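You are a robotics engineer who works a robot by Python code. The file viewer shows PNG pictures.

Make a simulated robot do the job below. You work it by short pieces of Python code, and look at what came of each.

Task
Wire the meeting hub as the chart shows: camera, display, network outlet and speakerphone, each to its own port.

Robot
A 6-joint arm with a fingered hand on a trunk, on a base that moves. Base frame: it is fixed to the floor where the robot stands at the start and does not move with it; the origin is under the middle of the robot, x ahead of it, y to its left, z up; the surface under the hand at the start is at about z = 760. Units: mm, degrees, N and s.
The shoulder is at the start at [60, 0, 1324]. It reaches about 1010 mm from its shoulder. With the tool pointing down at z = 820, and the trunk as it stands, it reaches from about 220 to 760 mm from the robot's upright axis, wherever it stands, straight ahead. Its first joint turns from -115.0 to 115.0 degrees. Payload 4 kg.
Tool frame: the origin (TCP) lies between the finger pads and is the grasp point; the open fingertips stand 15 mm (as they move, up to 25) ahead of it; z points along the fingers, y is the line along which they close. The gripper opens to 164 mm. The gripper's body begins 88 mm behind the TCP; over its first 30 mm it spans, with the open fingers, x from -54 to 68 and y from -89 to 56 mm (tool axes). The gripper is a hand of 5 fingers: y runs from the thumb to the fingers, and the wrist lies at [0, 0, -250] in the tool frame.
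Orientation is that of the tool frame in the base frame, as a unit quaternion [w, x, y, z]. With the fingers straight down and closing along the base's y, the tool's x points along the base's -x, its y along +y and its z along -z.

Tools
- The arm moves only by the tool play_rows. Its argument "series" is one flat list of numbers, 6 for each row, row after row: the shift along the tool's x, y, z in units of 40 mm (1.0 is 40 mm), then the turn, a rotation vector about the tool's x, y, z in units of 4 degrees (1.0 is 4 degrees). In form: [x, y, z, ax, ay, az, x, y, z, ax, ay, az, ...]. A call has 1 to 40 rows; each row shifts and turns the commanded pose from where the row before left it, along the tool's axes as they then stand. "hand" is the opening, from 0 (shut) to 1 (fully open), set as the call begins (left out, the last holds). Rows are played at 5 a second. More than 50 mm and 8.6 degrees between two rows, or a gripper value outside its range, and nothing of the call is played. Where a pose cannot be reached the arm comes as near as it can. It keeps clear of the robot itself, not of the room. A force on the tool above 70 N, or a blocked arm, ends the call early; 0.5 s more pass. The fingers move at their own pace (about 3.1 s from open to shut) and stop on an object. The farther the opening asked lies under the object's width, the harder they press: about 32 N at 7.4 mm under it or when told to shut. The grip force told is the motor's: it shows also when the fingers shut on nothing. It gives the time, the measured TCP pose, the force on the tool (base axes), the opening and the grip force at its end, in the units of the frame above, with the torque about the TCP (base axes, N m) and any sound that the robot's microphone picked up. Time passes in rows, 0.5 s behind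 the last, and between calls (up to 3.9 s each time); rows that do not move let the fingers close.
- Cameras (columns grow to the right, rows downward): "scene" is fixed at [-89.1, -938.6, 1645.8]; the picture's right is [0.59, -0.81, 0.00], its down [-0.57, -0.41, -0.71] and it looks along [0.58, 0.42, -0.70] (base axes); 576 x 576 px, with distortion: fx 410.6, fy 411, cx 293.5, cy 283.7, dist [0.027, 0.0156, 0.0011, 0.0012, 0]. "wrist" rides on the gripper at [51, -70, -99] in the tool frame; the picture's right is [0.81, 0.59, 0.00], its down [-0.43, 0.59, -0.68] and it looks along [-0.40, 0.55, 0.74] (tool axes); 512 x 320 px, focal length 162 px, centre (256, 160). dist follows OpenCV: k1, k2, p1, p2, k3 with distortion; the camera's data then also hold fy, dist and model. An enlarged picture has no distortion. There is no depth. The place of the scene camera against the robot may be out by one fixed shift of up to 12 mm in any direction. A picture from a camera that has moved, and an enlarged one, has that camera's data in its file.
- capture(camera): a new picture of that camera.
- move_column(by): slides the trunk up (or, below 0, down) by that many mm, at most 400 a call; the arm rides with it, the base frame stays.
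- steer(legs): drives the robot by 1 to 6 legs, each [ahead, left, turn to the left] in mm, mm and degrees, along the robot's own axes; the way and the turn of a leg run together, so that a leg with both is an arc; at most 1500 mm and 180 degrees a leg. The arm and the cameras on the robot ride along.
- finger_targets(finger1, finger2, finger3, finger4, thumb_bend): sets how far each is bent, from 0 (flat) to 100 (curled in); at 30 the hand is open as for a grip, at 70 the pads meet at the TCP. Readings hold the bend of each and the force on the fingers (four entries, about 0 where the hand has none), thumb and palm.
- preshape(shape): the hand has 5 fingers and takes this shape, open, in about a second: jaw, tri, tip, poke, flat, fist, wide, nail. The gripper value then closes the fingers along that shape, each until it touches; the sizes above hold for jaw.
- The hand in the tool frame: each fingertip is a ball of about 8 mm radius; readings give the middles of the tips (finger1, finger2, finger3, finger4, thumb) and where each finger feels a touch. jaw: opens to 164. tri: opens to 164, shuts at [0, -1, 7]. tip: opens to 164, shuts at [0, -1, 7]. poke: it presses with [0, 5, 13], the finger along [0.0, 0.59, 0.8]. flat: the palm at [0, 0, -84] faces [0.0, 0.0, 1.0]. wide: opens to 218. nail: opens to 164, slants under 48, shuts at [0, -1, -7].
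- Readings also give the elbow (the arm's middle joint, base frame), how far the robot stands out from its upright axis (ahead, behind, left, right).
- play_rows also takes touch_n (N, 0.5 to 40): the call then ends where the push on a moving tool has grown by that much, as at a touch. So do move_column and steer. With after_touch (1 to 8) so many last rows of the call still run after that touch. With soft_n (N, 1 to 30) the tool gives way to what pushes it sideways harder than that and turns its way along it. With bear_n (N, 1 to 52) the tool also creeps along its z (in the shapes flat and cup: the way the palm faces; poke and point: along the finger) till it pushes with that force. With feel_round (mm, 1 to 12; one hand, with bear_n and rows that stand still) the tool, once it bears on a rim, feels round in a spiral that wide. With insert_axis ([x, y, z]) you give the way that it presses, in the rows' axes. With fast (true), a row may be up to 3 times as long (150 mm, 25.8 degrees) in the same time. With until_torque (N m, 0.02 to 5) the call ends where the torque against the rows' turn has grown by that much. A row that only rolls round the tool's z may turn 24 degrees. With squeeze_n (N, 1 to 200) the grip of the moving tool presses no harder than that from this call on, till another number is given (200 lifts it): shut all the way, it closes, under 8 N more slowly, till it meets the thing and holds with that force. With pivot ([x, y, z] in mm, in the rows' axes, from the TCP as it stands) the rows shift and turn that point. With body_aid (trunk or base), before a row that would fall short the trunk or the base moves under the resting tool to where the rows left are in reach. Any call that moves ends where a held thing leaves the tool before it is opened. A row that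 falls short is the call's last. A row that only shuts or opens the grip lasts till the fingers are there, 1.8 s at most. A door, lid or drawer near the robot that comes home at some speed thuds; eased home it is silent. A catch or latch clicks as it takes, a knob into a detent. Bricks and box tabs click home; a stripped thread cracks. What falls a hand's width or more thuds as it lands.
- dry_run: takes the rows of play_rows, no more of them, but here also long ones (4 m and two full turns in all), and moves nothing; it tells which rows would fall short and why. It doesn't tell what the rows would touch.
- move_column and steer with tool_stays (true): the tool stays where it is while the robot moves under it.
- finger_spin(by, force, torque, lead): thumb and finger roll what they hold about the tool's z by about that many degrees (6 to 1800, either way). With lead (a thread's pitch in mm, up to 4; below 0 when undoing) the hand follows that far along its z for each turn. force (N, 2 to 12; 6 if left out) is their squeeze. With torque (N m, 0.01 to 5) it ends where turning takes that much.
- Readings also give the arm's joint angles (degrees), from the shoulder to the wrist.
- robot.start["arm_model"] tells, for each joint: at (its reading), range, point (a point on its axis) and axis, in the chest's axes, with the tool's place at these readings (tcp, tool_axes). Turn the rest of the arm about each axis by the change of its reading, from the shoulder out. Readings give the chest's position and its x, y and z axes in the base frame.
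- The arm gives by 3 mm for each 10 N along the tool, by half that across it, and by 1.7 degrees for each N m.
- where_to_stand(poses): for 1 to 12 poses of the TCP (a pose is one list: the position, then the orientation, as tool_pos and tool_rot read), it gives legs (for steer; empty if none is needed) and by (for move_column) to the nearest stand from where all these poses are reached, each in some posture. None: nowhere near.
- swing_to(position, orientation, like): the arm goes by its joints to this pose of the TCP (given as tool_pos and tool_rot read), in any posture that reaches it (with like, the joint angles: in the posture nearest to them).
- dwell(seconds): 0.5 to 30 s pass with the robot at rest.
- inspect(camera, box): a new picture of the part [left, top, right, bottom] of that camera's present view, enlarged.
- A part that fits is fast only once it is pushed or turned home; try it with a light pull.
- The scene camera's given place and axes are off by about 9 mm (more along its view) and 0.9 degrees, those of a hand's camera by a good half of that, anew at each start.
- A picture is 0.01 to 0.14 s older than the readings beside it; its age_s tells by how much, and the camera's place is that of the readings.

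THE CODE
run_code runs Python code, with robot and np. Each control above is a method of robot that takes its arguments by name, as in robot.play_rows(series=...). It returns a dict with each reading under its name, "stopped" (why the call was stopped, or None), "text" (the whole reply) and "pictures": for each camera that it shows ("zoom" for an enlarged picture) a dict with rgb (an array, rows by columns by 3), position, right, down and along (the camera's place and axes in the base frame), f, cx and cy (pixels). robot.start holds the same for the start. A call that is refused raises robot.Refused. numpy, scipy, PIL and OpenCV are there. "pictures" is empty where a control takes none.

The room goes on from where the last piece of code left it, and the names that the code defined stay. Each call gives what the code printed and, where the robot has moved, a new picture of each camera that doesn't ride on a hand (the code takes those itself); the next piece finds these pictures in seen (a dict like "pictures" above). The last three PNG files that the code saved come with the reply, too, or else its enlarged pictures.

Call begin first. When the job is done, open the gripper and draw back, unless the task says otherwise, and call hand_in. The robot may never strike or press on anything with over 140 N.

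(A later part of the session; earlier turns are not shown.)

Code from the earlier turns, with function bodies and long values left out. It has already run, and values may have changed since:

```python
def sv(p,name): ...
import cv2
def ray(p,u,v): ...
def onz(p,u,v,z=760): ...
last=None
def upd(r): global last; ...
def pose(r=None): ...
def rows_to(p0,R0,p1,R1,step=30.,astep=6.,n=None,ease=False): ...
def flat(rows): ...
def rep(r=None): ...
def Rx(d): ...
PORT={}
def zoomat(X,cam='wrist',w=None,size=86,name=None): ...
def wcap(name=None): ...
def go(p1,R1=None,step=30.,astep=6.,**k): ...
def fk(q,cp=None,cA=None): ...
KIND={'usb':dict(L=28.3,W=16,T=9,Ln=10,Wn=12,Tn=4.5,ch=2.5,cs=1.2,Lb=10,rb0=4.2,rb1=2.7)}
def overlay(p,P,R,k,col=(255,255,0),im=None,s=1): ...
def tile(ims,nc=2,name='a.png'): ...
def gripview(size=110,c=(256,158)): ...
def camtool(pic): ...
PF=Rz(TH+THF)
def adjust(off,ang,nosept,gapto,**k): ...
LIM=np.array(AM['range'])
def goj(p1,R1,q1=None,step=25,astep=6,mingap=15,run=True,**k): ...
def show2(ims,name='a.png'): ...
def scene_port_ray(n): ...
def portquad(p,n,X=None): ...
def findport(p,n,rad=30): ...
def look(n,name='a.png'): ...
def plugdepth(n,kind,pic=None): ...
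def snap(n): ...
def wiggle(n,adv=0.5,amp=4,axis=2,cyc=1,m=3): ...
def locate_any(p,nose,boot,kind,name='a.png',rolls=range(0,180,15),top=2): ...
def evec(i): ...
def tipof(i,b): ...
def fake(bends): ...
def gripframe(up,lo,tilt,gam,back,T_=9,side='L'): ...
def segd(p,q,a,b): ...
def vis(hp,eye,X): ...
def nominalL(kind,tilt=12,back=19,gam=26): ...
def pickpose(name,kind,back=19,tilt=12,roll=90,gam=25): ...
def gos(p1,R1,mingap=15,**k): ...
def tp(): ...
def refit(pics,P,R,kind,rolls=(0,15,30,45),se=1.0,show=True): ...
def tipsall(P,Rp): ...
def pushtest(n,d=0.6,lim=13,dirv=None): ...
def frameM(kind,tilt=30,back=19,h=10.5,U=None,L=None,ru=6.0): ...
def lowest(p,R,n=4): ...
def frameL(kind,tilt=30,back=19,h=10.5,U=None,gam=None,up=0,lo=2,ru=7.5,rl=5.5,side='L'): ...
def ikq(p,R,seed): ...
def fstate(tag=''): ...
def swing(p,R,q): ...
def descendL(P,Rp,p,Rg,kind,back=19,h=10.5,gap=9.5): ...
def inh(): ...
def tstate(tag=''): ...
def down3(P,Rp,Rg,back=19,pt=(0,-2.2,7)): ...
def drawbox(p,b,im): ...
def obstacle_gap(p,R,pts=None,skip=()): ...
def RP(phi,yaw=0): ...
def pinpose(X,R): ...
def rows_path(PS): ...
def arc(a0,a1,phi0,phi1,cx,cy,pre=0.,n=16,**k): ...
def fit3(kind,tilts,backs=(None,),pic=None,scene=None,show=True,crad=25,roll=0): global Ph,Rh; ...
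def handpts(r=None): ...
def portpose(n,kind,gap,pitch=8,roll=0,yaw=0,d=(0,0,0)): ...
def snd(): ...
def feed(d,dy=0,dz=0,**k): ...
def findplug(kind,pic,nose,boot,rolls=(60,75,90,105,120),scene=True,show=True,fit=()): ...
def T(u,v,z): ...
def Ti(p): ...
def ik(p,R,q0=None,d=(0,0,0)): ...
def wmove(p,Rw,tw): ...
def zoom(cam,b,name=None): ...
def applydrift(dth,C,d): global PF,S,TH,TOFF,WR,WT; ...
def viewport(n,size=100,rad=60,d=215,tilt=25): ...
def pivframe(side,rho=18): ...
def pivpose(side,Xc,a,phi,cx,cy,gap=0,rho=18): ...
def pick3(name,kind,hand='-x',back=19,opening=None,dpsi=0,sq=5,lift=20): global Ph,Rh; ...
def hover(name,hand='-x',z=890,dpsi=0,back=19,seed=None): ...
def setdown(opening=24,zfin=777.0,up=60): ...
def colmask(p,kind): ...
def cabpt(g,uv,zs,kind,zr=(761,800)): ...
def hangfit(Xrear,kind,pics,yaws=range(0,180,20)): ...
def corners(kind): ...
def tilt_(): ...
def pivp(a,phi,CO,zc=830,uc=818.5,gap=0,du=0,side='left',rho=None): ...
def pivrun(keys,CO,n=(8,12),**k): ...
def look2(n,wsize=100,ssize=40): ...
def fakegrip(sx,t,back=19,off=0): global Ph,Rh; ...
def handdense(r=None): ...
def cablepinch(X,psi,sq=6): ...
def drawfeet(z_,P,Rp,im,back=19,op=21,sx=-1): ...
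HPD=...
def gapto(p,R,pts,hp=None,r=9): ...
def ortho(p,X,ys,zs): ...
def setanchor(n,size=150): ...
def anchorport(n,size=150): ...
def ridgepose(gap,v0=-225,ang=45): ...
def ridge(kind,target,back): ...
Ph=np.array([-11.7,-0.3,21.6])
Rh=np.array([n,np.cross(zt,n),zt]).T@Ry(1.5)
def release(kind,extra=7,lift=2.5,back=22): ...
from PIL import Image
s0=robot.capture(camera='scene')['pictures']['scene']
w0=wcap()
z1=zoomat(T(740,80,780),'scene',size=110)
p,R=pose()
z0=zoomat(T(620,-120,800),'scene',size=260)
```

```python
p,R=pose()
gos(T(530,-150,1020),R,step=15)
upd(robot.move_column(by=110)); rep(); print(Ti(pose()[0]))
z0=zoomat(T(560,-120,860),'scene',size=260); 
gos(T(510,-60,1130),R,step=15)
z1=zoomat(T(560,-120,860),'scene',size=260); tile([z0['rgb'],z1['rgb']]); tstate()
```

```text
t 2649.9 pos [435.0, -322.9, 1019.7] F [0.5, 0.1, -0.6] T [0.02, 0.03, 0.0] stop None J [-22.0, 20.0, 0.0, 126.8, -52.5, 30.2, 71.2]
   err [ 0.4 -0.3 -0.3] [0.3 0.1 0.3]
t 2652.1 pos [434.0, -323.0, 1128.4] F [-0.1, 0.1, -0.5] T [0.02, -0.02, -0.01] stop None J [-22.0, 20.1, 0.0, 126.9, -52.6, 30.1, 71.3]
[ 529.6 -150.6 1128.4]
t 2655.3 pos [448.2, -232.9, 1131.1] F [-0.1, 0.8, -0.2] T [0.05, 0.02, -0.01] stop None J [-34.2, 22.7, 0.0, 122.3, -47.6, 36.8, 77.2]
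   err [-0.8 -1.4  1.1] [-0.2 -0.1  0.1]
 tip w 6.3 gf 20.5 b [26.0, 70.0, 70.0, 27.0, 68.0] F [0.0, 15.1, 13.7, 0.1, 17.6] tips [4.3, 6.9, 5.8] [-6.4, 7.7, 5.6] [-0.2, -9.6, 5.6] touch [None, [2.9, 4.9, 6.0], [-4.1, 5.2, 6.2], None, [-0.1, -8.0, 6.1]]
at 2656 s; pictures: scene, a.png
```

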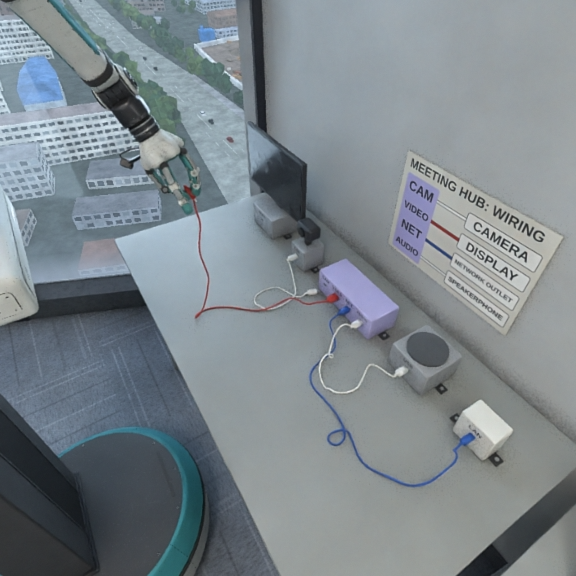

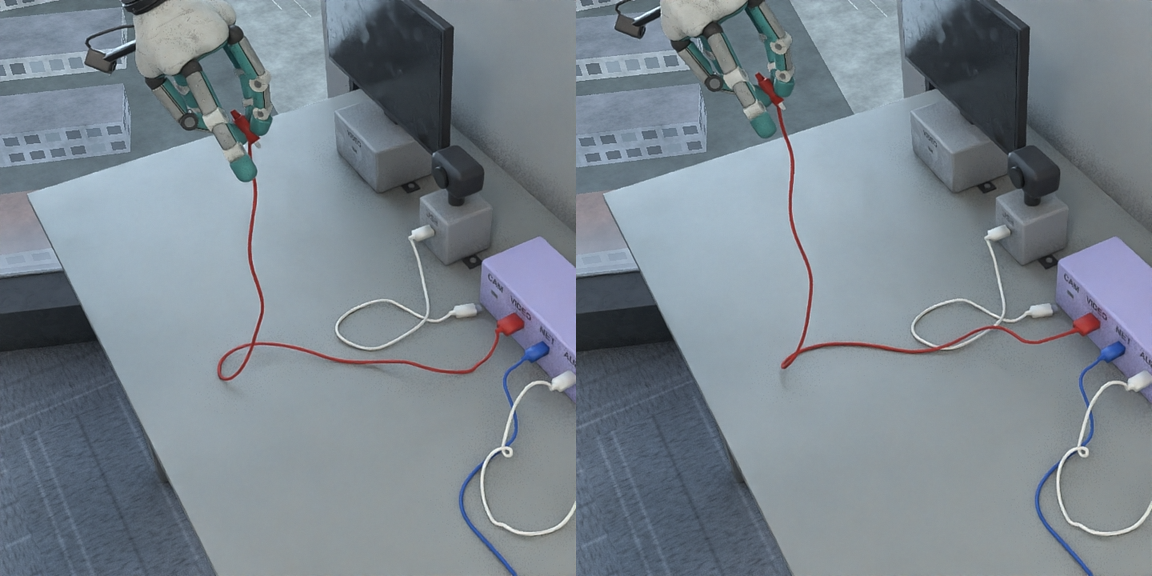

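```python
p,R=pose()
w0=wcap()
gos(T(490,-190,1110),R,step=15)
upd(robot.move_column(by=-130)); rep(); print(Ti(pose()[0]))
z1=zoomat(T(560,-120,860),'scene',size=260); sv(z1,'a.png'); tstate()
w1=wcap(); tile([w0['rgb'],w1['rgb']],name='b.png')
```

```text
t 2659.4 pos [384.6, -343.3, 1110.5] F [-0.3, 0.1, 0.0] T [0.02, 0.01, 0.02] stop None J [-19.3, 17.8, 0.0, 135.8, -66.2, 25.9, 83.5]
   err [1.8 1.8 0.5] [-0.1 -0.   0.2]
t 2661.6 pos [384.6, -344.2, 980.0] F [0.7, -0.3, 0.3] T [0.01, -0.01, -0.02] stop None J [-19.3, 17.9, 0.0, 135.7, -66.3, 25.8, 83.7]
[ 491.4 -188.5  980. ]
 tip w 6.3 gf 20.2 b [26.0, 70.0, 70.0, 27.0, 68.0] F [0.0, 15.3, 13.9, 0.0, 17.6] tips [4.3, 6.9, 5.8] [-6.4, 7.7, 5.6] [-0.2, -9.6, 5.6] touch [None, [2.8, 5.1, 6.7], [-4.9, 5.3, 5.6], None, [-0.2, -7.9, 5.9]]
at 2663 s; pictures: scene, a.png, b.png
```

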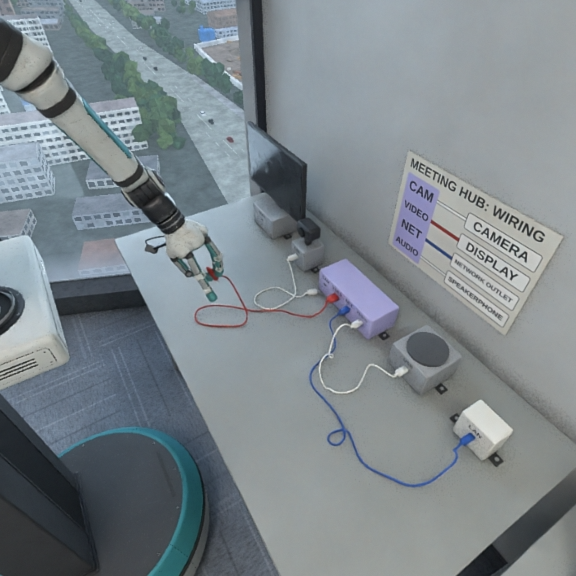

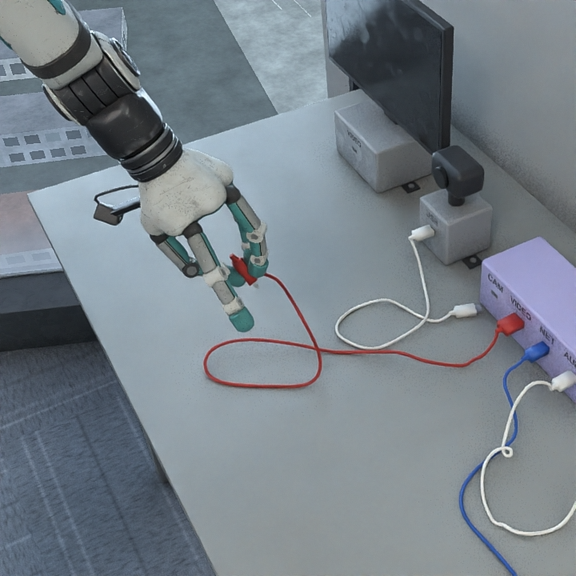

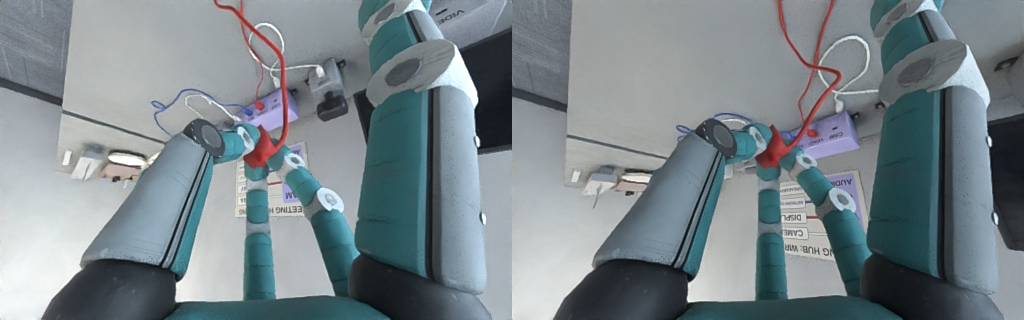

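```python
print(LIM)
if Rh[1,2]>0: Rh=Rh@Rx(180)
print(Rh.round(2))
for dz in (0,-120,-220,60):
  for gap,d in ((70,(0,0,65)),(0,(0,0,0)),(-9,(0,0,0))):
    p,R=portpose('display','hdmi',gap,pitch=7.5,d=d)
    out=[]
    for seed in ([-42,60,0,95,-135,70,-15],[-42,60,0,95,45,-70,165]):
        q,e=ik(p,R,seed,(0,0,dz)); out.append(q.round().tolist()+[round(e,1)])
    print(dz,gap,out)
print(last['chest position'])
```

```text
[[-112.  112.]
 [ -18.  155.]
 [   0.    0.]
 [   2.  147.]
 [-164.  164.]
 [ -81.   81.]
 [-172.  172.]]
[[-0.1 -1.  -0. ]
 [ 0.   0.  -1. ]
 [ 1.  -0.1  0. ]]
0 70 [[-47.0, 83.0, 0.0, 65.0, -116.0, 66.0, -28.0, np.float64(0.0)], [-47.0, 83.0, 0.0, 65.0, 64.0, -66.0, 152.0, np.float64(0.0)]]
0 0 [[-43.0, 108.0, 0.0, 24.0, -112.0, 57.0, -44.0, np.float64(0.0)], [-43.0, 108.0, 0.0, 24.0, 68.0, -57.0, 136.0, np.float64(0.0)]]
0 -9 [[-42.0, 114.0, 0.0, 12.0, -109.0, 55.0, -50.0, np.float64(1.1)], [-42.0, 114.0, 0.0, 12.0, 71.0, -55.0, 130.0, np.float64(1.1)]]
-120 70 [[-47.0, 66.0, 0.0, 79.0, -115.0, 65.0, -31.0, np.float64(0.0)], [-47.0, 66.0, 0.0, 79.0, 66.0, -65.0, 149.0, np.float64(0.0)]]
-120 0 [[-43.0, 82.0, 0.0, 57.0, -116.0, 60.0, -36.0, np.float64(0.0)], [-43.0, 82.0, 0.0, 57.0, 64.0, -60.0, 144.0, np.float64(0.0)]]
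-120 -9 [[-42.0, 83.0, 0.0, 54.0, -115.0, 59.0, -38.0, np.float64(0.0)], [-42.0, 83.0, 0.0, 54.0, 65.0, -59.0, 142.0, np.float64(0.0)]]
-220 70 [[-47.0, 53.0, 0.0, 85.0, -112.0, 63.0, -38.0, np.float64(0.0)], [-47.0, 53.0, 0.0, 85.0, 68.0, -63.0, 142.0, np.float64(0.0)]]
-220 0 [[-43.0, 68.0, 0.0, 68.0, -114.0, 59.0, -39.0, np.float64(0.0)], [-43.0, 68.0, 0.0, 68.0, 66.0, -59.0, 141.0, np.float64(0.0)]]
-220 -9 [[-42.0, 69.0, 0.0, 66.0, -114.0, 58.0, -40.0, np.float64(0.0)], [-42.0, 69.0, 0.0, 66.0, 66.0, -58.0, 140.0, np.float64(0.0)]]
60 70 [[-47.0, 94.0, 0.0, 53.0, -115.0, 66.0, -29.0, np.float64(0.0)], [-47.0, 94.0, 0.0, 53.0, 65.0, -66.0, 151.0, np.float64(0.0)]]
60 0 [[-42.0, 118.0, 0.0, 12.0, -111.0, 53.0, -46.0, np.float64(22.7)], [-42.0, 118.0, 0.0, 12.0, 69.0, -53.0, 134.0, np.float64(22.7)]]
60 -9 [[-41.0, 117.0, 0.0, 12.0, -112.0, 52.0, -46.0, np.float64(27.3)], [-41.0, 117.0, 0.0, 12.0, 68.0, -52.0, 134.0, np.float64(27.3)]]
[-87.1, -208.4, 1223.4]
at 2663 s; pictures: none, as the robot has not moved
```

```python
pI,RI=portpose('display','hdmi',70,pitch=55)
q0=np.array(last['joint angles'])
for tgt in [T(540,-120,985),T(560,-100,985)]:
  for pit in (45,55,65):
    _,R1=portpose('display','hdmi',70,pitch=pit)
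    q,e=ik(tgt,R1,[-30,30,0,120,60,-50,150]); print(pit,q.round(),round(e,2))
_,R1=portpose('display','hdmi',70,pitch=55)
q,e=ik(T(540,-120,985),R1,[-30,30,0,120,60,-50,150])
for t in np.linspace(0,1,9):
    p,R=fk(q0+(q-q0)*t); print(Ti(p).round(), (PF.T@R)[:,2].round(2),(PF.T@R)[:,0].round(2))
```

```text
45 [-27.  24.   0. 138.  55. -33. 152.] 0.0
55 [-24.  21.   0. 134.  79. -22. 126.] 0.0
65 [-22.  22.   0. 128. 119. -20.  82.] 0.0
45 [-28.  26.   0. 134.  60. -32. 148.] 0.0
55 [-26.  24.   0. 129.  85. -23. 120.] 0.0
65 [-23.  24.   0. 123. 124. -22.  79.] 0.0
[ 491. -189.  982.] [ 0.4 -0.3 -0.9] [ 0.1  1.  -0.3]
[ 472. -152.  965.] [ 0.3 -0.2 -0.9] [ 0.4  0.9 -0. ]
[ 467. -114.  958.] [ 0.3 -0.  -1. ] [0.7 0.7 0.2]
[475. -81. 960.] [ 0.3  0.1 -0.9] [0.9 0.4 0.3]
[493. -60. 966.] [ 0.4  0.2 -0.9] [ 0.9 -0.   0.4]
[515. -55. 975.] [ 0.5  0.2 -0.9] [ 0.8 -0.4  0.4]
[534. -65. 983.] [ 0.5  0.1 -0.8] [ 0.6 -0.7  0.3]
[544. -89. 986.] [ 0.6 -0.  -0.8] [ 0.3 -0.9  0.2]
[ 540. -120.  985.] [ 0.6 -0.1 -0.8] [-0.1 -1.   0.1]
at 2663 s; pictures: none, as the robot has not moved
```

```python
_,R1=portpose('display','hdmi',70,pitch=45); tgt=T(550,-110,985)
q,e=ik(tgt,R1,[-30,30,0,120,60,-50,150]); print(q.round(),e)
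swing(tgt,R1,q); tstate()
z1=zoomat(T(560,-120,860),'scene',size=260); sv(z1,'a.png')
w1=wcap(); sv(w1,'b.png')
```

```text
[-27.  25.   0. 136.  58. -33. 150.] 7.149316326180828e-06
Traceback (most recent call last):
  File "code376", line 4, in <module>
    swing(tgt,R1,q); tstate()
    ~~~~~^^^^^^^^^^
  File "code141", line 6, in swing
    upd(robot.swing_to(position=[float(x) for x in p],orientation=[float(x) for x in qR(R)],like=[float(x) for x in q])); rep()
        ~~~~~~~~~~~~~~^^^^^^^^^^^^^^^^^^^^^^^^^^^^^^^^^^^^^^^^^^^^^^^^^^^^^^^^^^^^^^^^^^^^^^^^^^^^^^^^^^^^^^^^^^^^^^^^^
Refused: it found no way there; nothing moved
at 2668 s; pictures: scene
```

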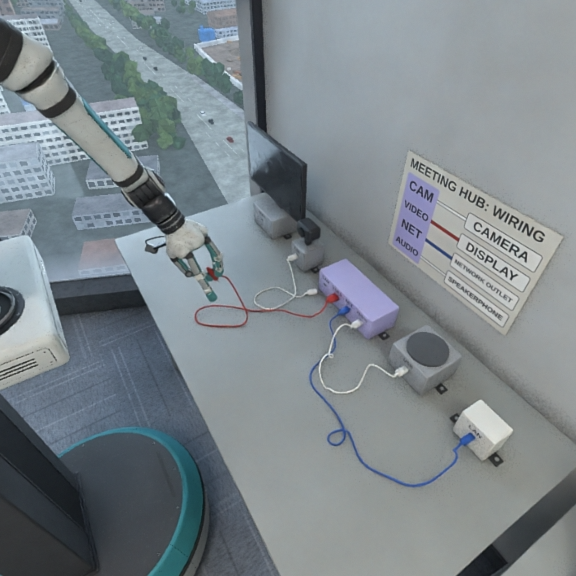

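```python
q0=np.array(last['joint angles'])
qa=np.array([-24,26,0,122,-50,24,140.]); pa,Ra=fk(qa); print(Ti(pa).round(),(PF.T@Ra).round(2))
for qb in ([-26,28,0,122,0,12,150],[-26,28,0,122,20,-15,150],[-26,28,0,125,58,-33,150]):
    pb,Rb=fk(np.array(qb,float)); print(Ti(pb).round(),(PF.T@Rb)[:,2].round(2),(PF.T@Rb)[:,0].round(2))
print(last['text'])
```

```text
[ 551. -100.  973.] [[ 0.9  0.3  0.4]
 [ 0.4 -0.9 -0.2]
 [ 0.3  0.3 -0.9]]
[521.  -9. 949.] [ 0.3  0.1 -0.9] [ 0.8 -0.6  0.1]
[ 617.   14. 1008.] [ 0.7  0.2 -0.7] [ 0.5 -0.8  0.2]
[ 630.  -84. 1020.] [ 0.8 -0.1 -0.6] [-0.1 -1.   0. ]
time_s: 2661.6
tool_pos: [384.6, -344.2, 980.0]
tool_rot: [0.24, 0.817, 0.524, -0.015]
ft_force: [0.7, -0.3, 0.3]
wrist_torque: [0.01, -0.01, -0.02]
grip_width: 6.3
gripper_force: 20.2
shape: tip
bend: [26.0, 70.0, 70.0, 27.0, 68.0]
finger forces: [0.0, 15.3, 13.9, 0.0, 17.6, 0.1]
fingertips: [[90.4, -29.0, 5.1], [4.3, 6.9, 5.8], [-6.4, 7.7, 5.6], [-88.9, -29.0, 4.8], [-0.2, -9.6, 5.6]]
touch: [-, [2.8, 5.1, 6.7], [-4.9, 5.3, 5.6], -, [-0.2, -7.9, 5.9]]
joint angles: [-19.3, 17.9, 0.0, 135.7, -66.3, 25.8, 83.7]
elbow: [111.6, -236.1, 1551.3]
trunk travel left (down, up): [-751.0, 239.0]
robot x, y, heading: [-92.4, -210.2, -21.1]
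stands out: [528.0, 332.0, 318.0, 312.0]
chest position: [-87.1, -208.4, 1223.4]
chest axes: [[0.9325, -0.3612, -0.001], [0.3612, 0.9325, -0.0012], [0.0014, 0.0008, 1.0]]
at 2668 s; pictures: none, as the robot has not moved
```

```python
qa=np.array([-22,26,0,120,-50,24,140.]); pa,Ra=fk(qa)
goj(pa,Ra,q1=qa,step=15,astep=5)
_,R1=portpose('display','hdmi',70,pitch=42); tgt=T(620,-90,1000)
q,e=ik(tgt,R1,[-30,30,0,120,60,-50,150]); print(q.round(),e)
q0=np.array(last['joint angles'])
for t in np.linspace(0,1,7):
    p,R=fk(q0+(q-q0)*t); print(Ti(p).round(), (PF.T@R)[:,2].round(2),(PF.T@R)[:,0].round(2))
try:
    swing(tgt,R1,q)
except robot.Refused as ex: print(ex)
tstate()
z1=zoomat(T(560,-120,860),'scene',size=260); sv(z1,'a.png')
w1=wcap(); sv(w1,'b.png')
```

```text
goj to [-22.  26.   0. 120. -50.  24. 140.] rows 16 gap (170.8, 'f1tip', 'table')
t 2675.9 pos [489.8, -301.2, 985.4] F [0.79, -0.18, -0.35] T [0.03, 0.01, 0.03] stop None J [-21.8, 25.7, 0.0, 120.1, -49.1, 24.0, 139.1]
   err [0.3 0.4 0.8]
[-26.  29.   0. 125.  61. -32. 144.] 7.952371981806717e-06
[ 573. -111.  986.] [ 0.4 -0.2 -0.9] [0.9 0.3 0.3]
[561. -62. 971.] [ 0.4  0.  -0.9] [0.9 0.  0.4]
[566. -23. 971.] [ 0.4  0.2 -0.9] [ 0.9 -0.3  0.3]
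[584.  -4. 980.] [ 0.5  0.2 -0.8] [ 0.8 -0.6  0.3]
[606. -10. 990.] [ 0.6  0.2 -0.8] [ 0.5 -0.8  0.2]
[622. -41. 998.] [ 0.7  0.1 -0.7] [ 0.2 -1.   0.1]
[ 620.  -90. 1000.] [ 0.7 -0.1 -0.7] [-0.1 -1.   0.1]
it found no way there; nothing moved
 tip w 6.4 gf 19.4 b [26.0, 70.0, 70.0, 27.0, 68.0] F [0.0, 15.7, 14.2, 0.0, 17.9] tips [4.3, 6.9, 5.8] [-6.4, 7.7, 5.6] [-0.2, -9.6, 5.6] touch [None, [2.6, 4.9, 5.5], [-4.2, 4.6, 5.5], None, [0.3, -8.3, 5.7]]
at 2678 s; pictures: scene, a.png, b.png
```

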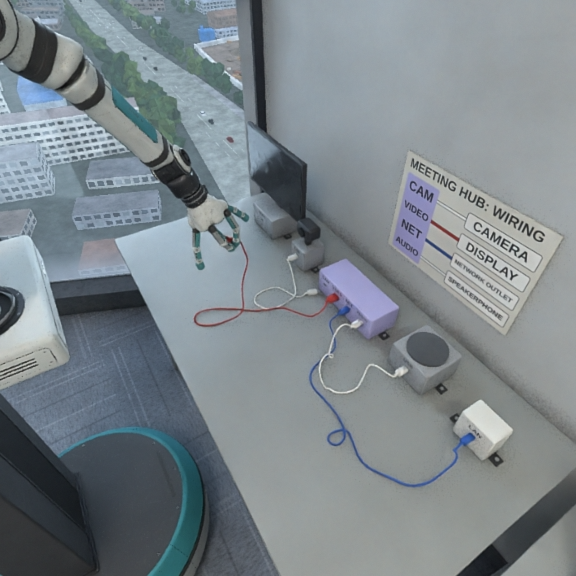

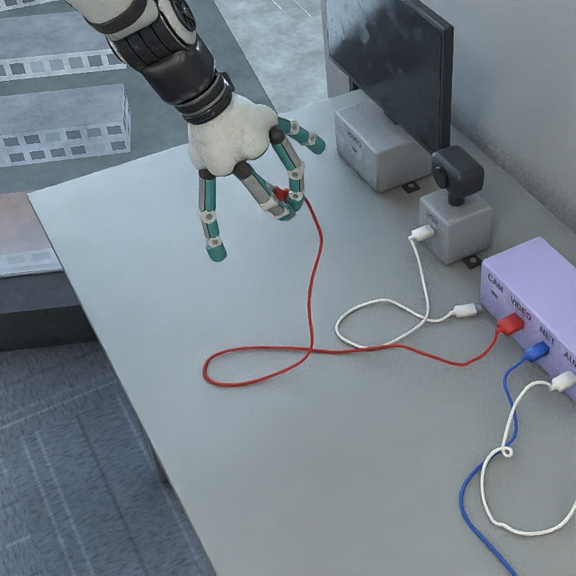

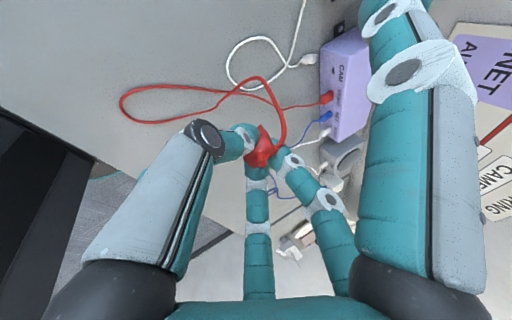

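```python
for j in robot.start['arm_model']['joints'] if 'joints' in robot.start['arm_model'] else robot.start['arm_model'].items(): print(j)
def dryj(qs,n=10):
    q0=np.array(last['joint angles'],float); p0,R0=pose(); rows=[]; prev=(p0,R0)
    for q1 in qs:
        q1=np.array(q1,float)
        for t in np.linspace(0,1,n+1)[1:]:
            cur=fk(q0+(q1-q0)*t); rows+=rows_to(*prev,*cur,n=1); prev=cur
        q0=q1
    return rows
rows=dryj([[-24,27,0,122,0,0,140],q],n=18)
print(robot.dry_run(series=flat(rows))['text'])
```

```text
('at', [-19.41, 20.32, 0.0, 119.86, 0.02, 39.81, -70.61])
('range', [[-112.0, 112.0], [-18.0, 155.0], [0.0, 0.0], [2.0, 147.0], [-164.0, 164.0], [-81.0, 81.0], [-172.0, 172.0]])
('point', [[58.6, -1.7, -99.6], [58.4, -1.8, 0.4], [93.0, 10.3, 99.7], [208.1, 50.6, 317.9], [314.5, 88.2, 243.7], [480.8, 147.0, 32.8], [480.9, 147.1, -37.2]])
('axis', [[0.0012, 0.0014, -1.0], [-0.3323, 0.9432, 0.0009], [0.0, 0.0, 0.0], [-0.3323, 0.9432, 0.0009], [0.6049, 0.2139, -0.767], [-0.3321, 0.9432, 0.0011], [0.0013, 0.0016, -1.0]])
('slides', [False, False, False, False, False, False, False])
('tcp', [481.1, 147.4, -217.2])
('tool_axes', [[-1.0, -0.0001, -0.0013], [-0.0001, 1.0, 0.0016], [0.0013, 0.0016, -1.0]])
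every row is in reach
fingertips at the last pose, as now bent (base frame): [[516.0, -389.0, 1025.0], [537.0, -306.0, 991.0], [541.0, -296.0, 989.0], [604.0, -234.0, 1012.0], [549.0, -306.0, 1003.0]]
at 2682 s; pictures: scene
```

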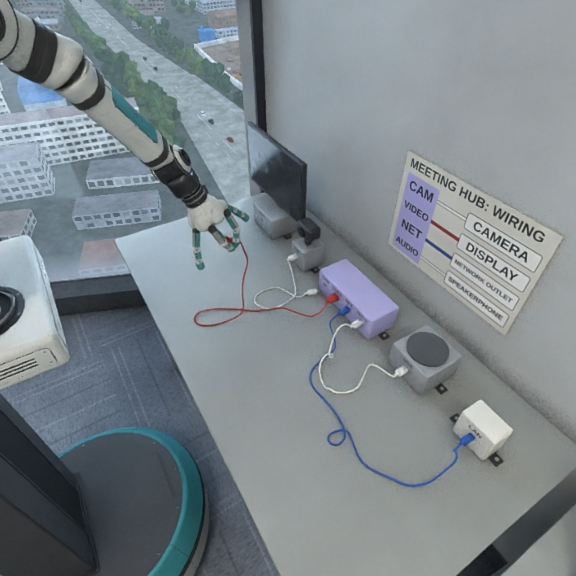

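```python
rows=dryj([[-24,27,0,122,-10,12,145],[-24,27,0,122,15,-12,145],q],n=12)
t=robot.dry_run(series=flat(rows))['text']; print(t)
if t.startswith('every'):
    upd(robot.play_rows(series=flat(rows+[[0]*6]*2))); rep(); tstate()
    print(Ti(pose()[0]),(PF.T@pose()[1]).round(2))
z1=zoomat(T(560,-120,860),'scene',size=260); sv(z1,'a.png')
w1=wcap(); sv(w1,'b.png')
```

```text
every row is in reach
fingertips at the last pose, as now bent (base frame): [[516.0, -389.0, 1025.0], [536.0, -306.0, 991.0], [541.0, -296.0, 990.0], [603.0, -234.0, 1012.0], [548.0, -306.0, 1003.0]]
t 2694.7 pos [539.9, -300.8, 1000.2] F [-0.46, 0.23, -0.45] T [0.03, 0.0, 0.0] stop None J [-25.7, 29.1, 0.0, 125.3, 61.2, -31.7, 144.1]
 tip w 6.4 gf 19.6 b [26.0, 70.0, 70.0, 27.0, 68.0] F [0.0, 16.0, 14.5, 0.1, 17.7] tips [4.6, 8.1, 5.3] [-6.4, 7.7, 5.6] [-0.2, -9.6, 5.6] touch [None, [3.1, 5.1, 6.6], [-4.3, 5.5, 6.1], None, [0.0, -8.7, 5.6]]
[ 620.   -91.2 1000.2] [[-0.1 -0.7  0.7]
 [-1.   0.  -0.1]
 [ 0.1 -0.8 -0.7]]
at 2695 s; pictures: scene, a.png, b.png
```

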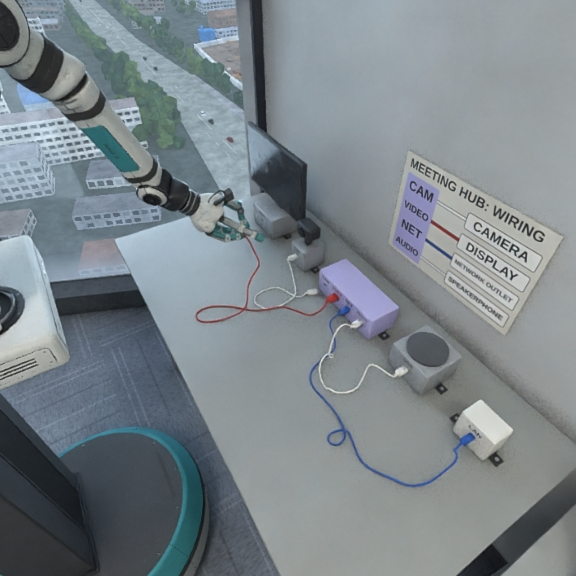

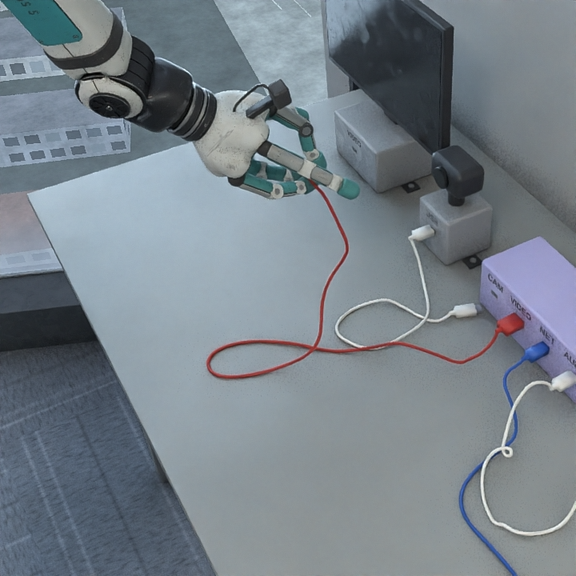

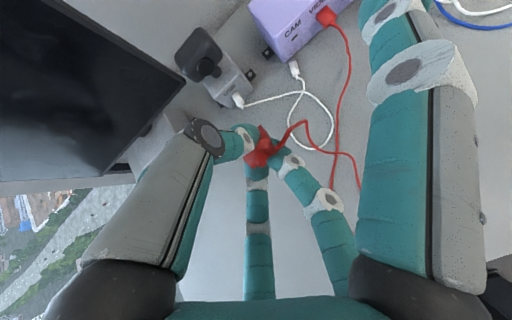

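```python
p,R=pose()
gos(T(570,-30,990),R,step=15)
upd(robot.move_column(by=-110)); rep()
z0=zoomat(T(600,-40,800),'scene',size=240)
_,R1=portpose('display','hdmi',70,pitch=30); tgt=T(580,130,880)
q,e=ik(tgt,R1,last['joint angles']); print(q.round(),e)
goj(tgt,R1,q1=q,step=12,astep=4); tstate()
z1=zoomat(T(600,-40,800),'scene',size=240); tile([z0['rgb'],z1['rgb']])
w1=wcap(); sv(w1,'b.png')
```

```text
t 2696.5 pos [516.1, -224.2, 989.8] F [-0.3, 0.3, -0.2] T [-0.01, 0.01, 0.0] stop None J [-36.7, 29.8, 0.0, 126.9, 70.9, -36.8, 144.5]
   err [ 0.3  1.4 -0.2] [-0.1  0.1 -0. ]
t 2698.7 pos [514.2, -225.0, 879.1] F [0.5, -0.4, -0.4] T [0.04, 0.02, -0.02] stop None J [-36.6, 29.5, 0.0, 127.0, 70.9, -36.7, 144.3]
[-53.  45.   0. 106.  82. -51. 143.] 1.3660512497415447e-05
goj to [-53.  45.   0. 106.  82. -51. 143.] rows 15 gap (97.1, 'f3pip', 'table')
t 2702.3 pos [584.4, -81.1, 880.6] F [-0.07, -0.13, 0.13] T [-0.01, -0.03, 0.01] stop None J [-52.4, 44.1, 0.0, 106.7, 81.9, -51.2, 143.3]
   err [ 0.6 -0.7  0.6]
 tip w 6.4 gf 20.3 b [26.0, 70.0, 70.0, 27.0, 68.0] F [0.0, 16.3, 14.5, 0.0, 17.8] tips [4.6, 8.1, 5.3] [-6.4, 7.7, 5.6] [-0.2, -9.6, 5.6] touch [None, [2.6, 5.0, 6.7], [-4.0, 5.1, 5.8], None, [0.3, -8.2, 6.0]]
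at 2702 s; pictures: scene, a.png, b.png
```

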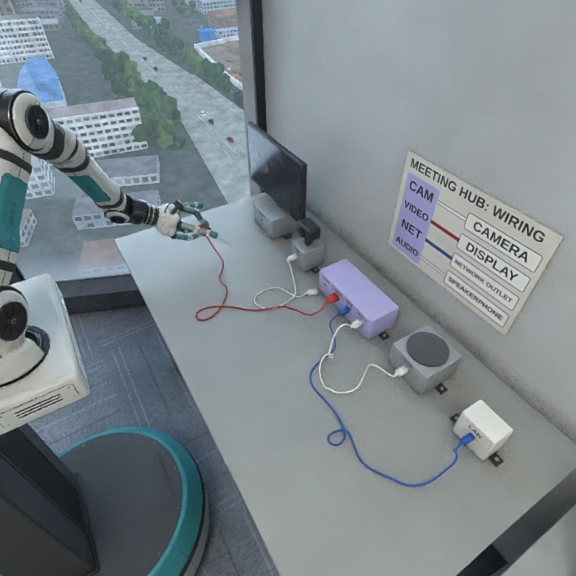

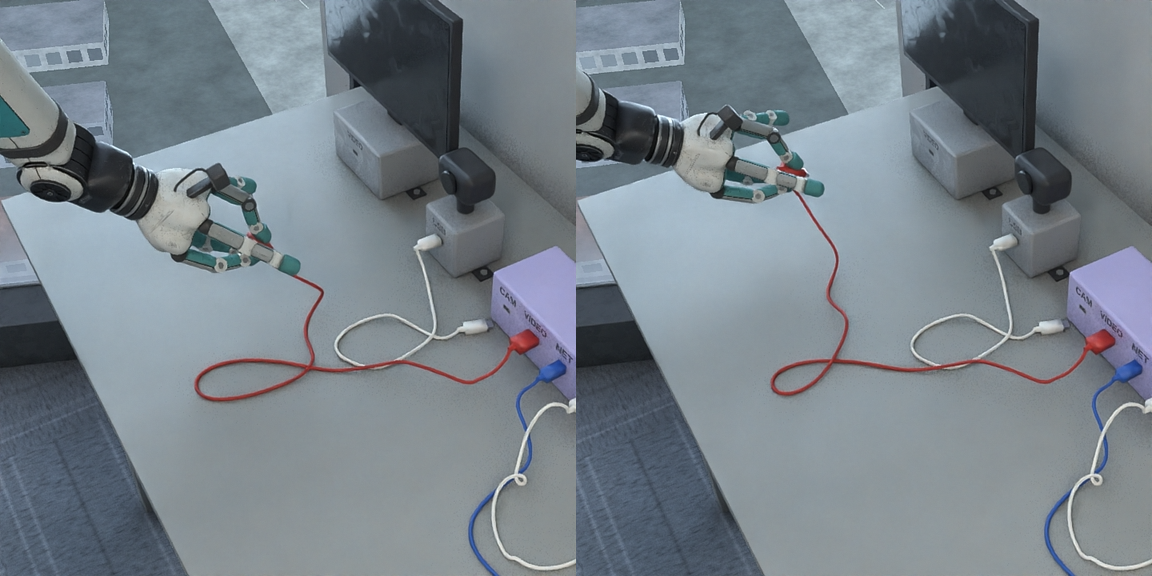

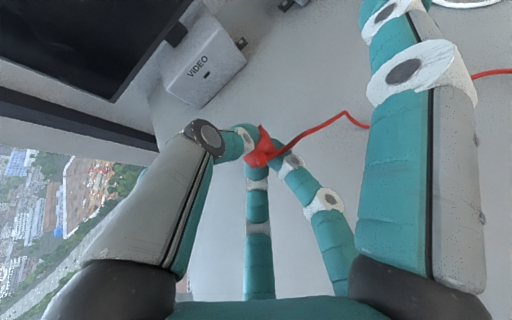

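```python
_,R1=portpose('display','hdmi',70,pitch=15); tgt=T(690,160,868)
q,e=ik(tgt,R1,last['joint angles']); print(q.round(),e)
goj(tgt,R1,q1=q,step=12,astep=4); tstate()
g=zoomat(PORT['display'],'wrist',size=110); uv,Q=findport(g,'display',rad=50); X=onz(g,*uv,PORT['display'][2])
im=g['rgb'].copy(); cv2.polylines(im,[np.round((Q-.5)*16).astype(np.int32)],True,(255,0,0),1,cv2.LINE_AA,4)
o,d=ray(g,*uv); X2=o+d*((PORT['display']-o)@PF[:,0])/(d@PF[:,0])
print('offset onz',PF.T@(X-PORT['display']),'on face',PF.T@(X2-PORT['display']))
gv=gripview(100,(252,152)); t_,R_=camtool(gv)
im2=overlay(gv,t_+R_@Ph,R_@Rh,KIND['hdmi'])
tile([im,im2])
z1=zoomat(T(640,-20,800),'scene',size=240); sv(z1,'b.png')
```

```text
[-48.  62.   0.  85.  70. -60. 147.] 9.641454637078054e-06
goj to [-48.  62.   0.  85.  70. -60. 147.] rows 11 gap (72.8, 'f3pip', 'table')
t 2705.3 pos [698.0, -92.9, 868.1] F [0.21, 0.26, -0.62] T [0.02, 0.03, 0.04] stop None J [-47.7, 61.1, 0.0, 85.5, 69.7, -60.0, 147.5]
   err [ 0.9 -0.1  0.1]
 tip w 6.4 gf 20.4 b [26.0, 70.0, 70.0, 27.0, 68.0] F [0.0, 16.4, 14.5, 0.1, 17.8] tips [4.6, 8.1, 5.3] [-6.4, 7.7, 5.6] [-0.2, -9.6, 5.6] touch [None, [3.3, 4.6, 6.4], [-4.4, 5.4, 5.8], None, [-0.2, -8.0, 5.9]]
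offset onz [-5.5 -0.7  0. ] on face [ 0.   0.4 -4.2]
at 2705 s; pictures: scene, a.png, b.png
```

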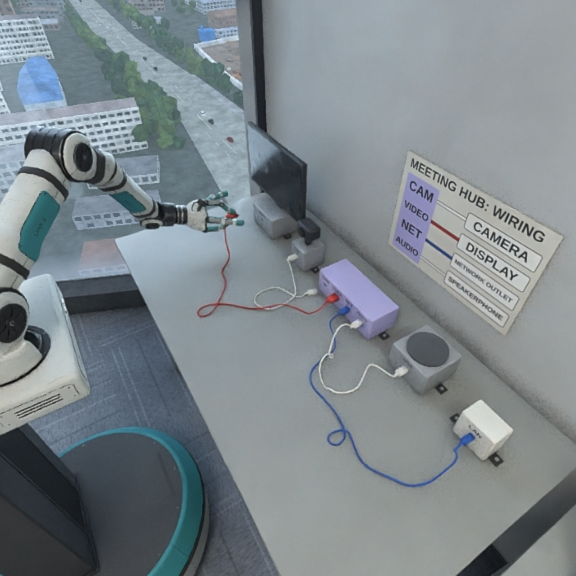

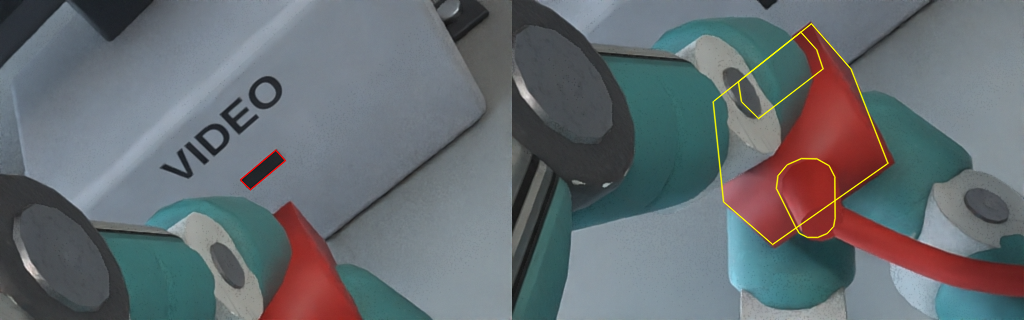

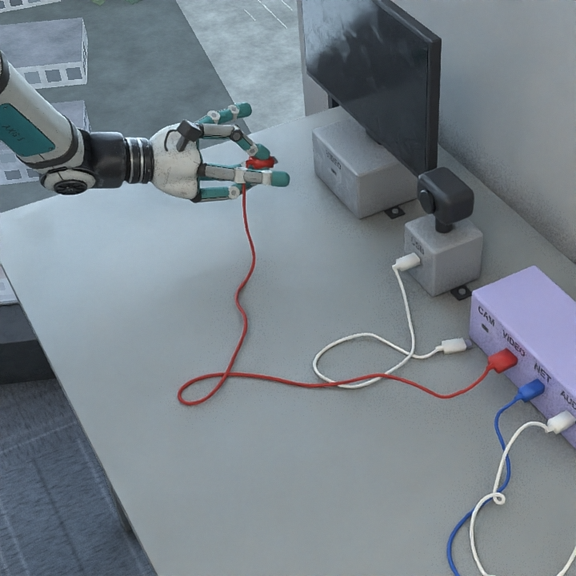

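```python
import inspect as _i2
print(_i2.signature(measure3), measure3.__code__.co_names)
rays_=[ray(g,*uv)]
p,R=portpose('display','hdmi',40,pitch=7.5,d=(0,28,14))
q,e=ik(p,R,last['joint angles']); print(q.round(),e)
goj(p,R,q1=q,step=8,astep=3,mingap=8); tstate()
g=zoomat(PORT['display'],'wrist',size=130); uv,Q=findport(g,'display',rad=50); rays_.append(ray(g,*uv))
im=g['rgb'].copy(); cv2.polylines(im,[np.round((Q-.5)*16).astype(np.int32)],True,(255,0,0),1,cv2.LINE_AA,4)
X=onz(g,*uv,PORT['display'][2]); o,d=rays_[-1]; X2=o+d*((PORT['display']-o)@PF[:,0])/(d@PF[:,0])
print('offset onz',PF.T@(X-PORT['display']),'on face',PF.T@(X2-PORT['display']))
s_=zoomat(PORT['display']-PF[:,0]*20,'scene',size=50)
show2([im,s_['rgb']])
print(scene_port_ray('display'))
```

```text
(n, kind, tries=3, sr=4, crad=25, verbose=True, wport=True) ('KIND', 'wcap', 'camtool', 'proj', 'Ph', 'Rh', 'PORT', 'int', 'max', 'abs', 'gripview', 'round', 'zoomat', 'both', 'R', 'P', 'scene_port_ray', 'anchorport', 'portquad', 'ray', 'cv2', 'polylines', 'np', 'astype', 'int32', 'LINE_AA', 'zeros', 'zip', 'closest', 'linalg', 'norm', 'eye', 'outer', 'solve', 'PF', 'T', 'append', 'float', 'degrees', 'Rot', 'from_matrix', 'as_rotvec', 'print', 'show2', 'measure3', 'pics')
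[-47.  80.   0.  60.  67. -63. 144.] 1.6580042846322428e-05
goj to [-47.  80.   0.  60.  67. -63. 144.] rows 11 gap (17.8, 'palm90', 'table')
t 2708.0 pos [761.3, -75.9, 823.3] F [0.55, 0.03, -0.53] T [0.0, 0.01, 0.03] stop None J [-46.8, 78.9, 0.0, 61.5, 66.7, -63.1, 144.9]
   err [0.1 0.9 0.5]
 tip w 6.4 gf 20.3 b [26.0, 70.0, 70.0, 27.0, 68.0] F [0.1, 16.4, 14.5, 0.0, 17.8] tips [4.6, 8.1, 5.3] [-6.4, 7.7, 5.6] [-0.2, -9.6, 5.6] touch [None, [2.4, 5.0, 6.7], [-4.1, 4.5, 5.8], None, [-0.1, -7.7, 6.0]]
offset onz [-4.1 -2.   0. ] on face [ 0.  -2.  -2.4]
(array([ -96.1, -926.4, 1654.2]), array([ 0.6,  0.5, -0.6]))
at 2708 s; pictures: scene, a.png
```

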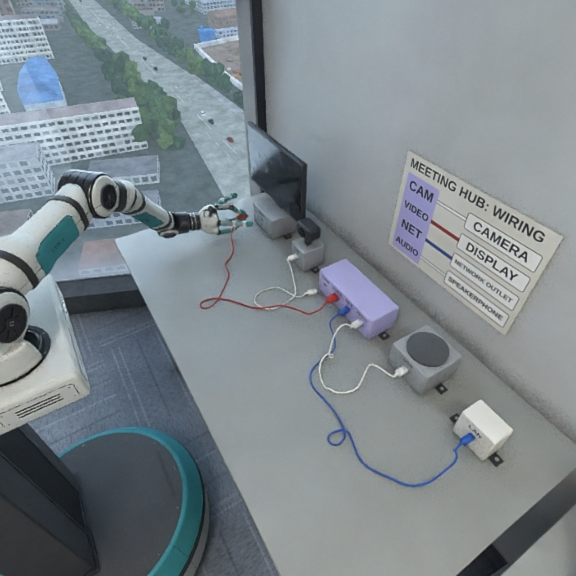

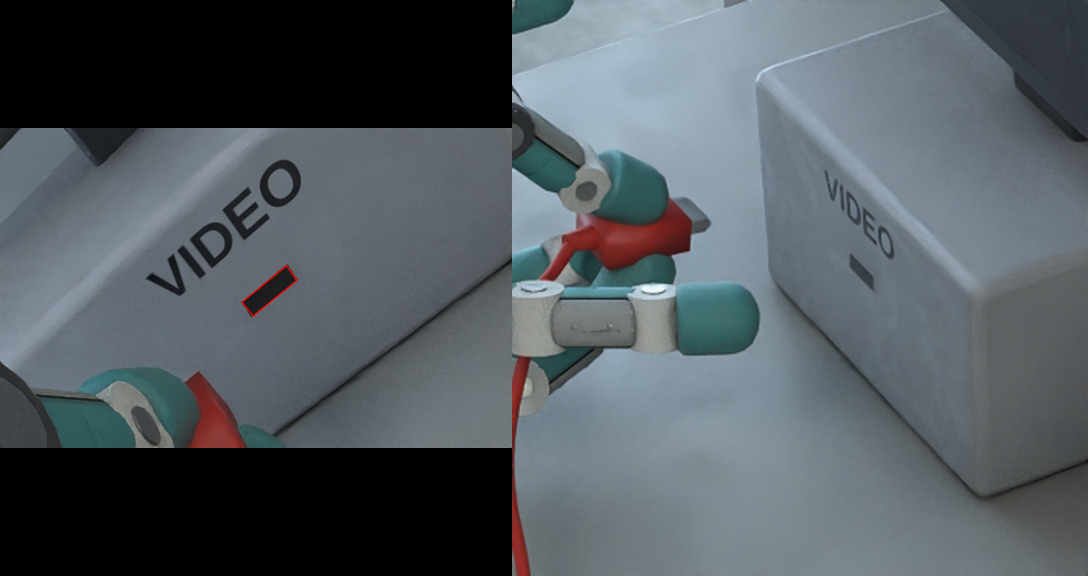

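```python
PORT['display']=PORT['display']+PF@np.array([-2.0,-2.0,-1.0])
g,Q=setanchor('display')
p,R=portpose('display','hdmi',16,pitch=7.5,d=(0,0,4))
print(obstacle_gap(p,R,HPD),obstacle_gap(p,R,HPD,skip=('table',)))
go(p,R,step=4,touch_n=4); 
off,ang,npt=measure3('display','hdmi')
```

```text
port seen at [-0.   0.1 -0.2]
(6.8, 'palm90', 'table') (18.7, 'f4tip', 'dispbase')
t 2710.4 pos [769.4, -112.8, 810.1] F [0.1, -0.1, 0.5] T [0.01, -0.03, -0.01] stop None J [-43.6, 80.0, 0.0, 61.4, 63.7, -61.9, 146.6]
   err [-1.1  0.  -1.7] [ 0.1 -0.1 -0.3]
fit (127, 115) ypr [1.3 7.3 1.1] change [ 0.7 -0.1  1.8] touch in plug [array([-11.7,  -1.1,  -7.8]), array([-10.1,   6.1,  -7.7]), array([-11.1,   1.5,   5.1])] tool z in plug [ 98. -18.   0.] ff [0.1, 16.4, 14.4, 0.0, 17.7, 0.0]
anchor 0.98 [-0.   1.7 -0.5]
nose-port [-15.9  -0.3   4.9] resid [0.12, 0.12] | kin [-19.6   0.5   6.6] | roll,pitch,yaw [1.  7.3 1.5]
at 2710 s; pictures: scene, a.png
```

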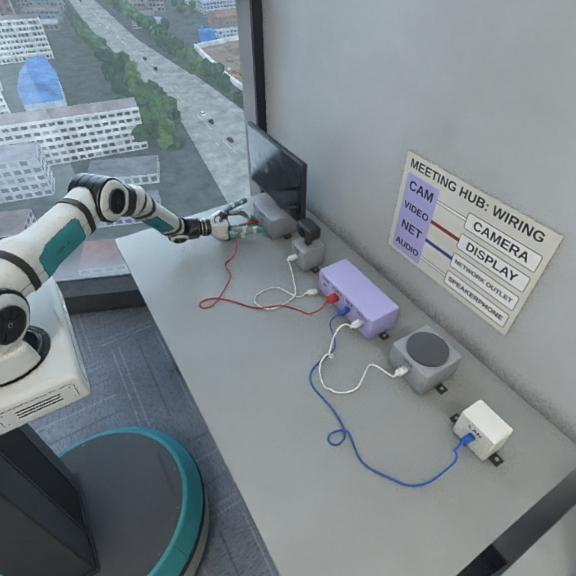

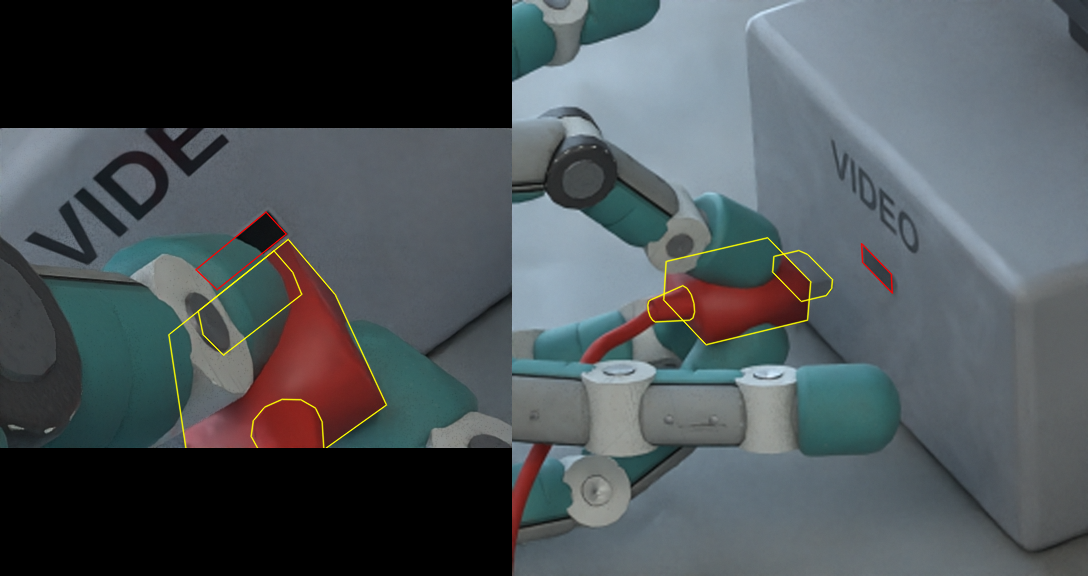

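```python
adjust(off,ang-[0,6.5,0],npt,6,touch_n=4)
off,ang,npt=measure3('display','hdmi')
p,R=pose(); print(obstacle_gap(p,R,HPD),obstacle_gap(p,R,HPD,skip=('table',)))
```

```text
t 2713.2 pos [779.6, -116.3, 805.4] F [-0.12, -0.11, -0.15] T [0.01, 0.0, -0.01] stop None J [-43.4, 83.1, 0.0, 55.9, 65.8, -62.2, 142.8]
fit (133, 124) ypr [-0.3  7.  -0.2] change [0.  0.1 0.1] touch in plug [array([-10.6,  -1.5,  -7.5]), array([-10.4,   5.6,  -7.9]), array([-11.2,   1.8,   5.5])] tool z in plug [ 98. -18.   0.] ff [0.1, 16.4, 14.6, 0.0, 17.8, 0.0]
anchor 0.95 [ 0.   1.  -0.2]
nose-port [-6.2 -0.8  0.1] resid [0.08, 0.08] | kin [-10.   -0.7   2.1] | roll,pitch,yaw [-0.2  7.  -0. ]
(-0.7, 'palm90', 'table') (7.7, 'f4tip', 'dispbase')
at 2713 s; pictures: scene, a.png
```

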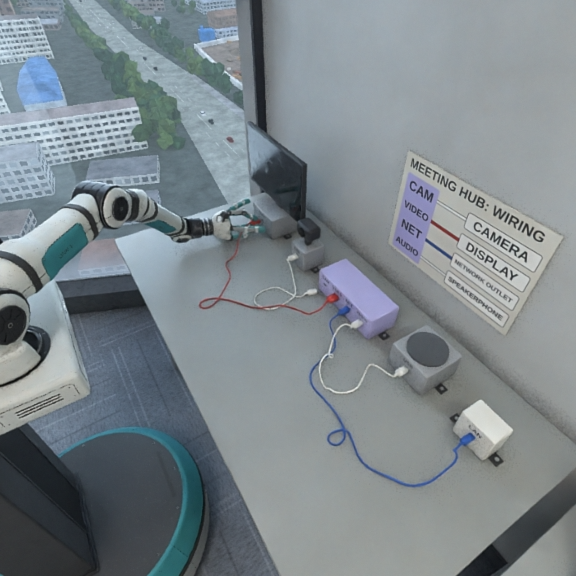

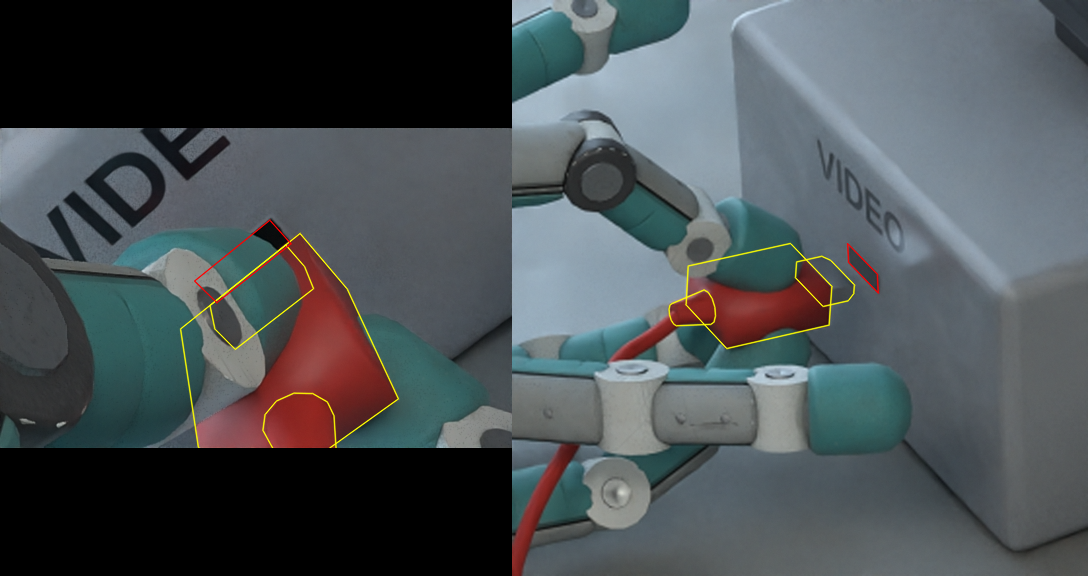

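```python
adjust(off,ang-[0,6.7,0],npt,2.5,touch_n=4)
feed.p0=pose()[0]
for i in range(11):
    F=feed(1)
    if snd() or np.linalg.norm(F)>7 or max(last['finger forces'][0],last['finger forces'][3])>2: break
look2('display')
```

```text
t 2714.3 pos [784.4, -117.5, 807.1] F [-0.18, 0.14, -0.28] T [0.01, 0.02, 0.0] stop None J [-43.2, 84.1, 0.0, 54.2, 65.6, -62.2, 142.5]
pos [ 1.4  0.6 -0.3] F [-0.4  0.3 -0.1] Tq [-0.05, 0.0, 0.01] ff [0.0, 16.4, 14.5, 0.0, 17.8, 0.0] th [-0.2, -9.6, 5.6] []
pos [ 0.5  0.5 -0.6] F [-0.2 -0.2 -0.8] Tq [0.0, 0.02, 0.0] ff [0.1, 16.7, 14.8, 0.0, 17.6, 0.0] th [-0.2, -9.6, 5.6] []
pos [ 0.9  0.7 -0.4] F [-0.7 -0.4 -1.2] Tq [0.01, 0.01, -0.01] ff [0.1, 16.9, 14.8, 0.0, 17.4, 0.1] th [-0.2, -9.6, 5.6] []
pos [ 1.8 -0.2 -0.4] F [-1.4  0.  -0.8] Tq [-0.01, 0.03, -0.01] ff [0.0, 17.0, 15.1, 0.0, 17.8, 0.0] th [-0.2, -9.6, 5.6] []
pos [ 2.4 -0.3 -0.3] F [-2.5  0.5 -1.1] Tq [0.01, 0.03, 0.02] ff [0.0, 17.2, 15.3, 0.0, 17.7, 0.0] th [-0.2, -9.6, 5.6] []
pos [ 3.9  1.2 -0.8] F [-3.8 -0.6 -1.3] Tq [0.01, 0.07, 0.0] ff [0.0, 17.8, 15.3, 0.0, 17.8, 0.0] th [-0.2, -9.6, 5.6] []
pos [ 4.3  1.5 -0.8] F [-4.8 -1.1 -1.5] Tq [0.04, 0.05, -0.03] ff [0.0, 18.3, 15.4, 0.1, 17.9, 0.0] th [-0.2, -9.6, 5.6] []
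pos [ 4.8  1.7 -0.4] F [-6.7 -0.7 -0.8] Tq [0.03, 0.01, -0.02] ff [0.0, 18.4, 15.5, 0.1, 18.6, 0.1] th [-0.2, -9.6, 5.6] []
pos [ 5.1  1.7 -0.7] F [-7.2 -1.  -0. ] Tq [0.04, -0.04, -0.04] ff [0.0, 17.9, 15.7, 0.0, 19.1, 0.0] th [-0.2, -9.6, 5.6] []
at 2728 s; pictures: scene, a.png
```

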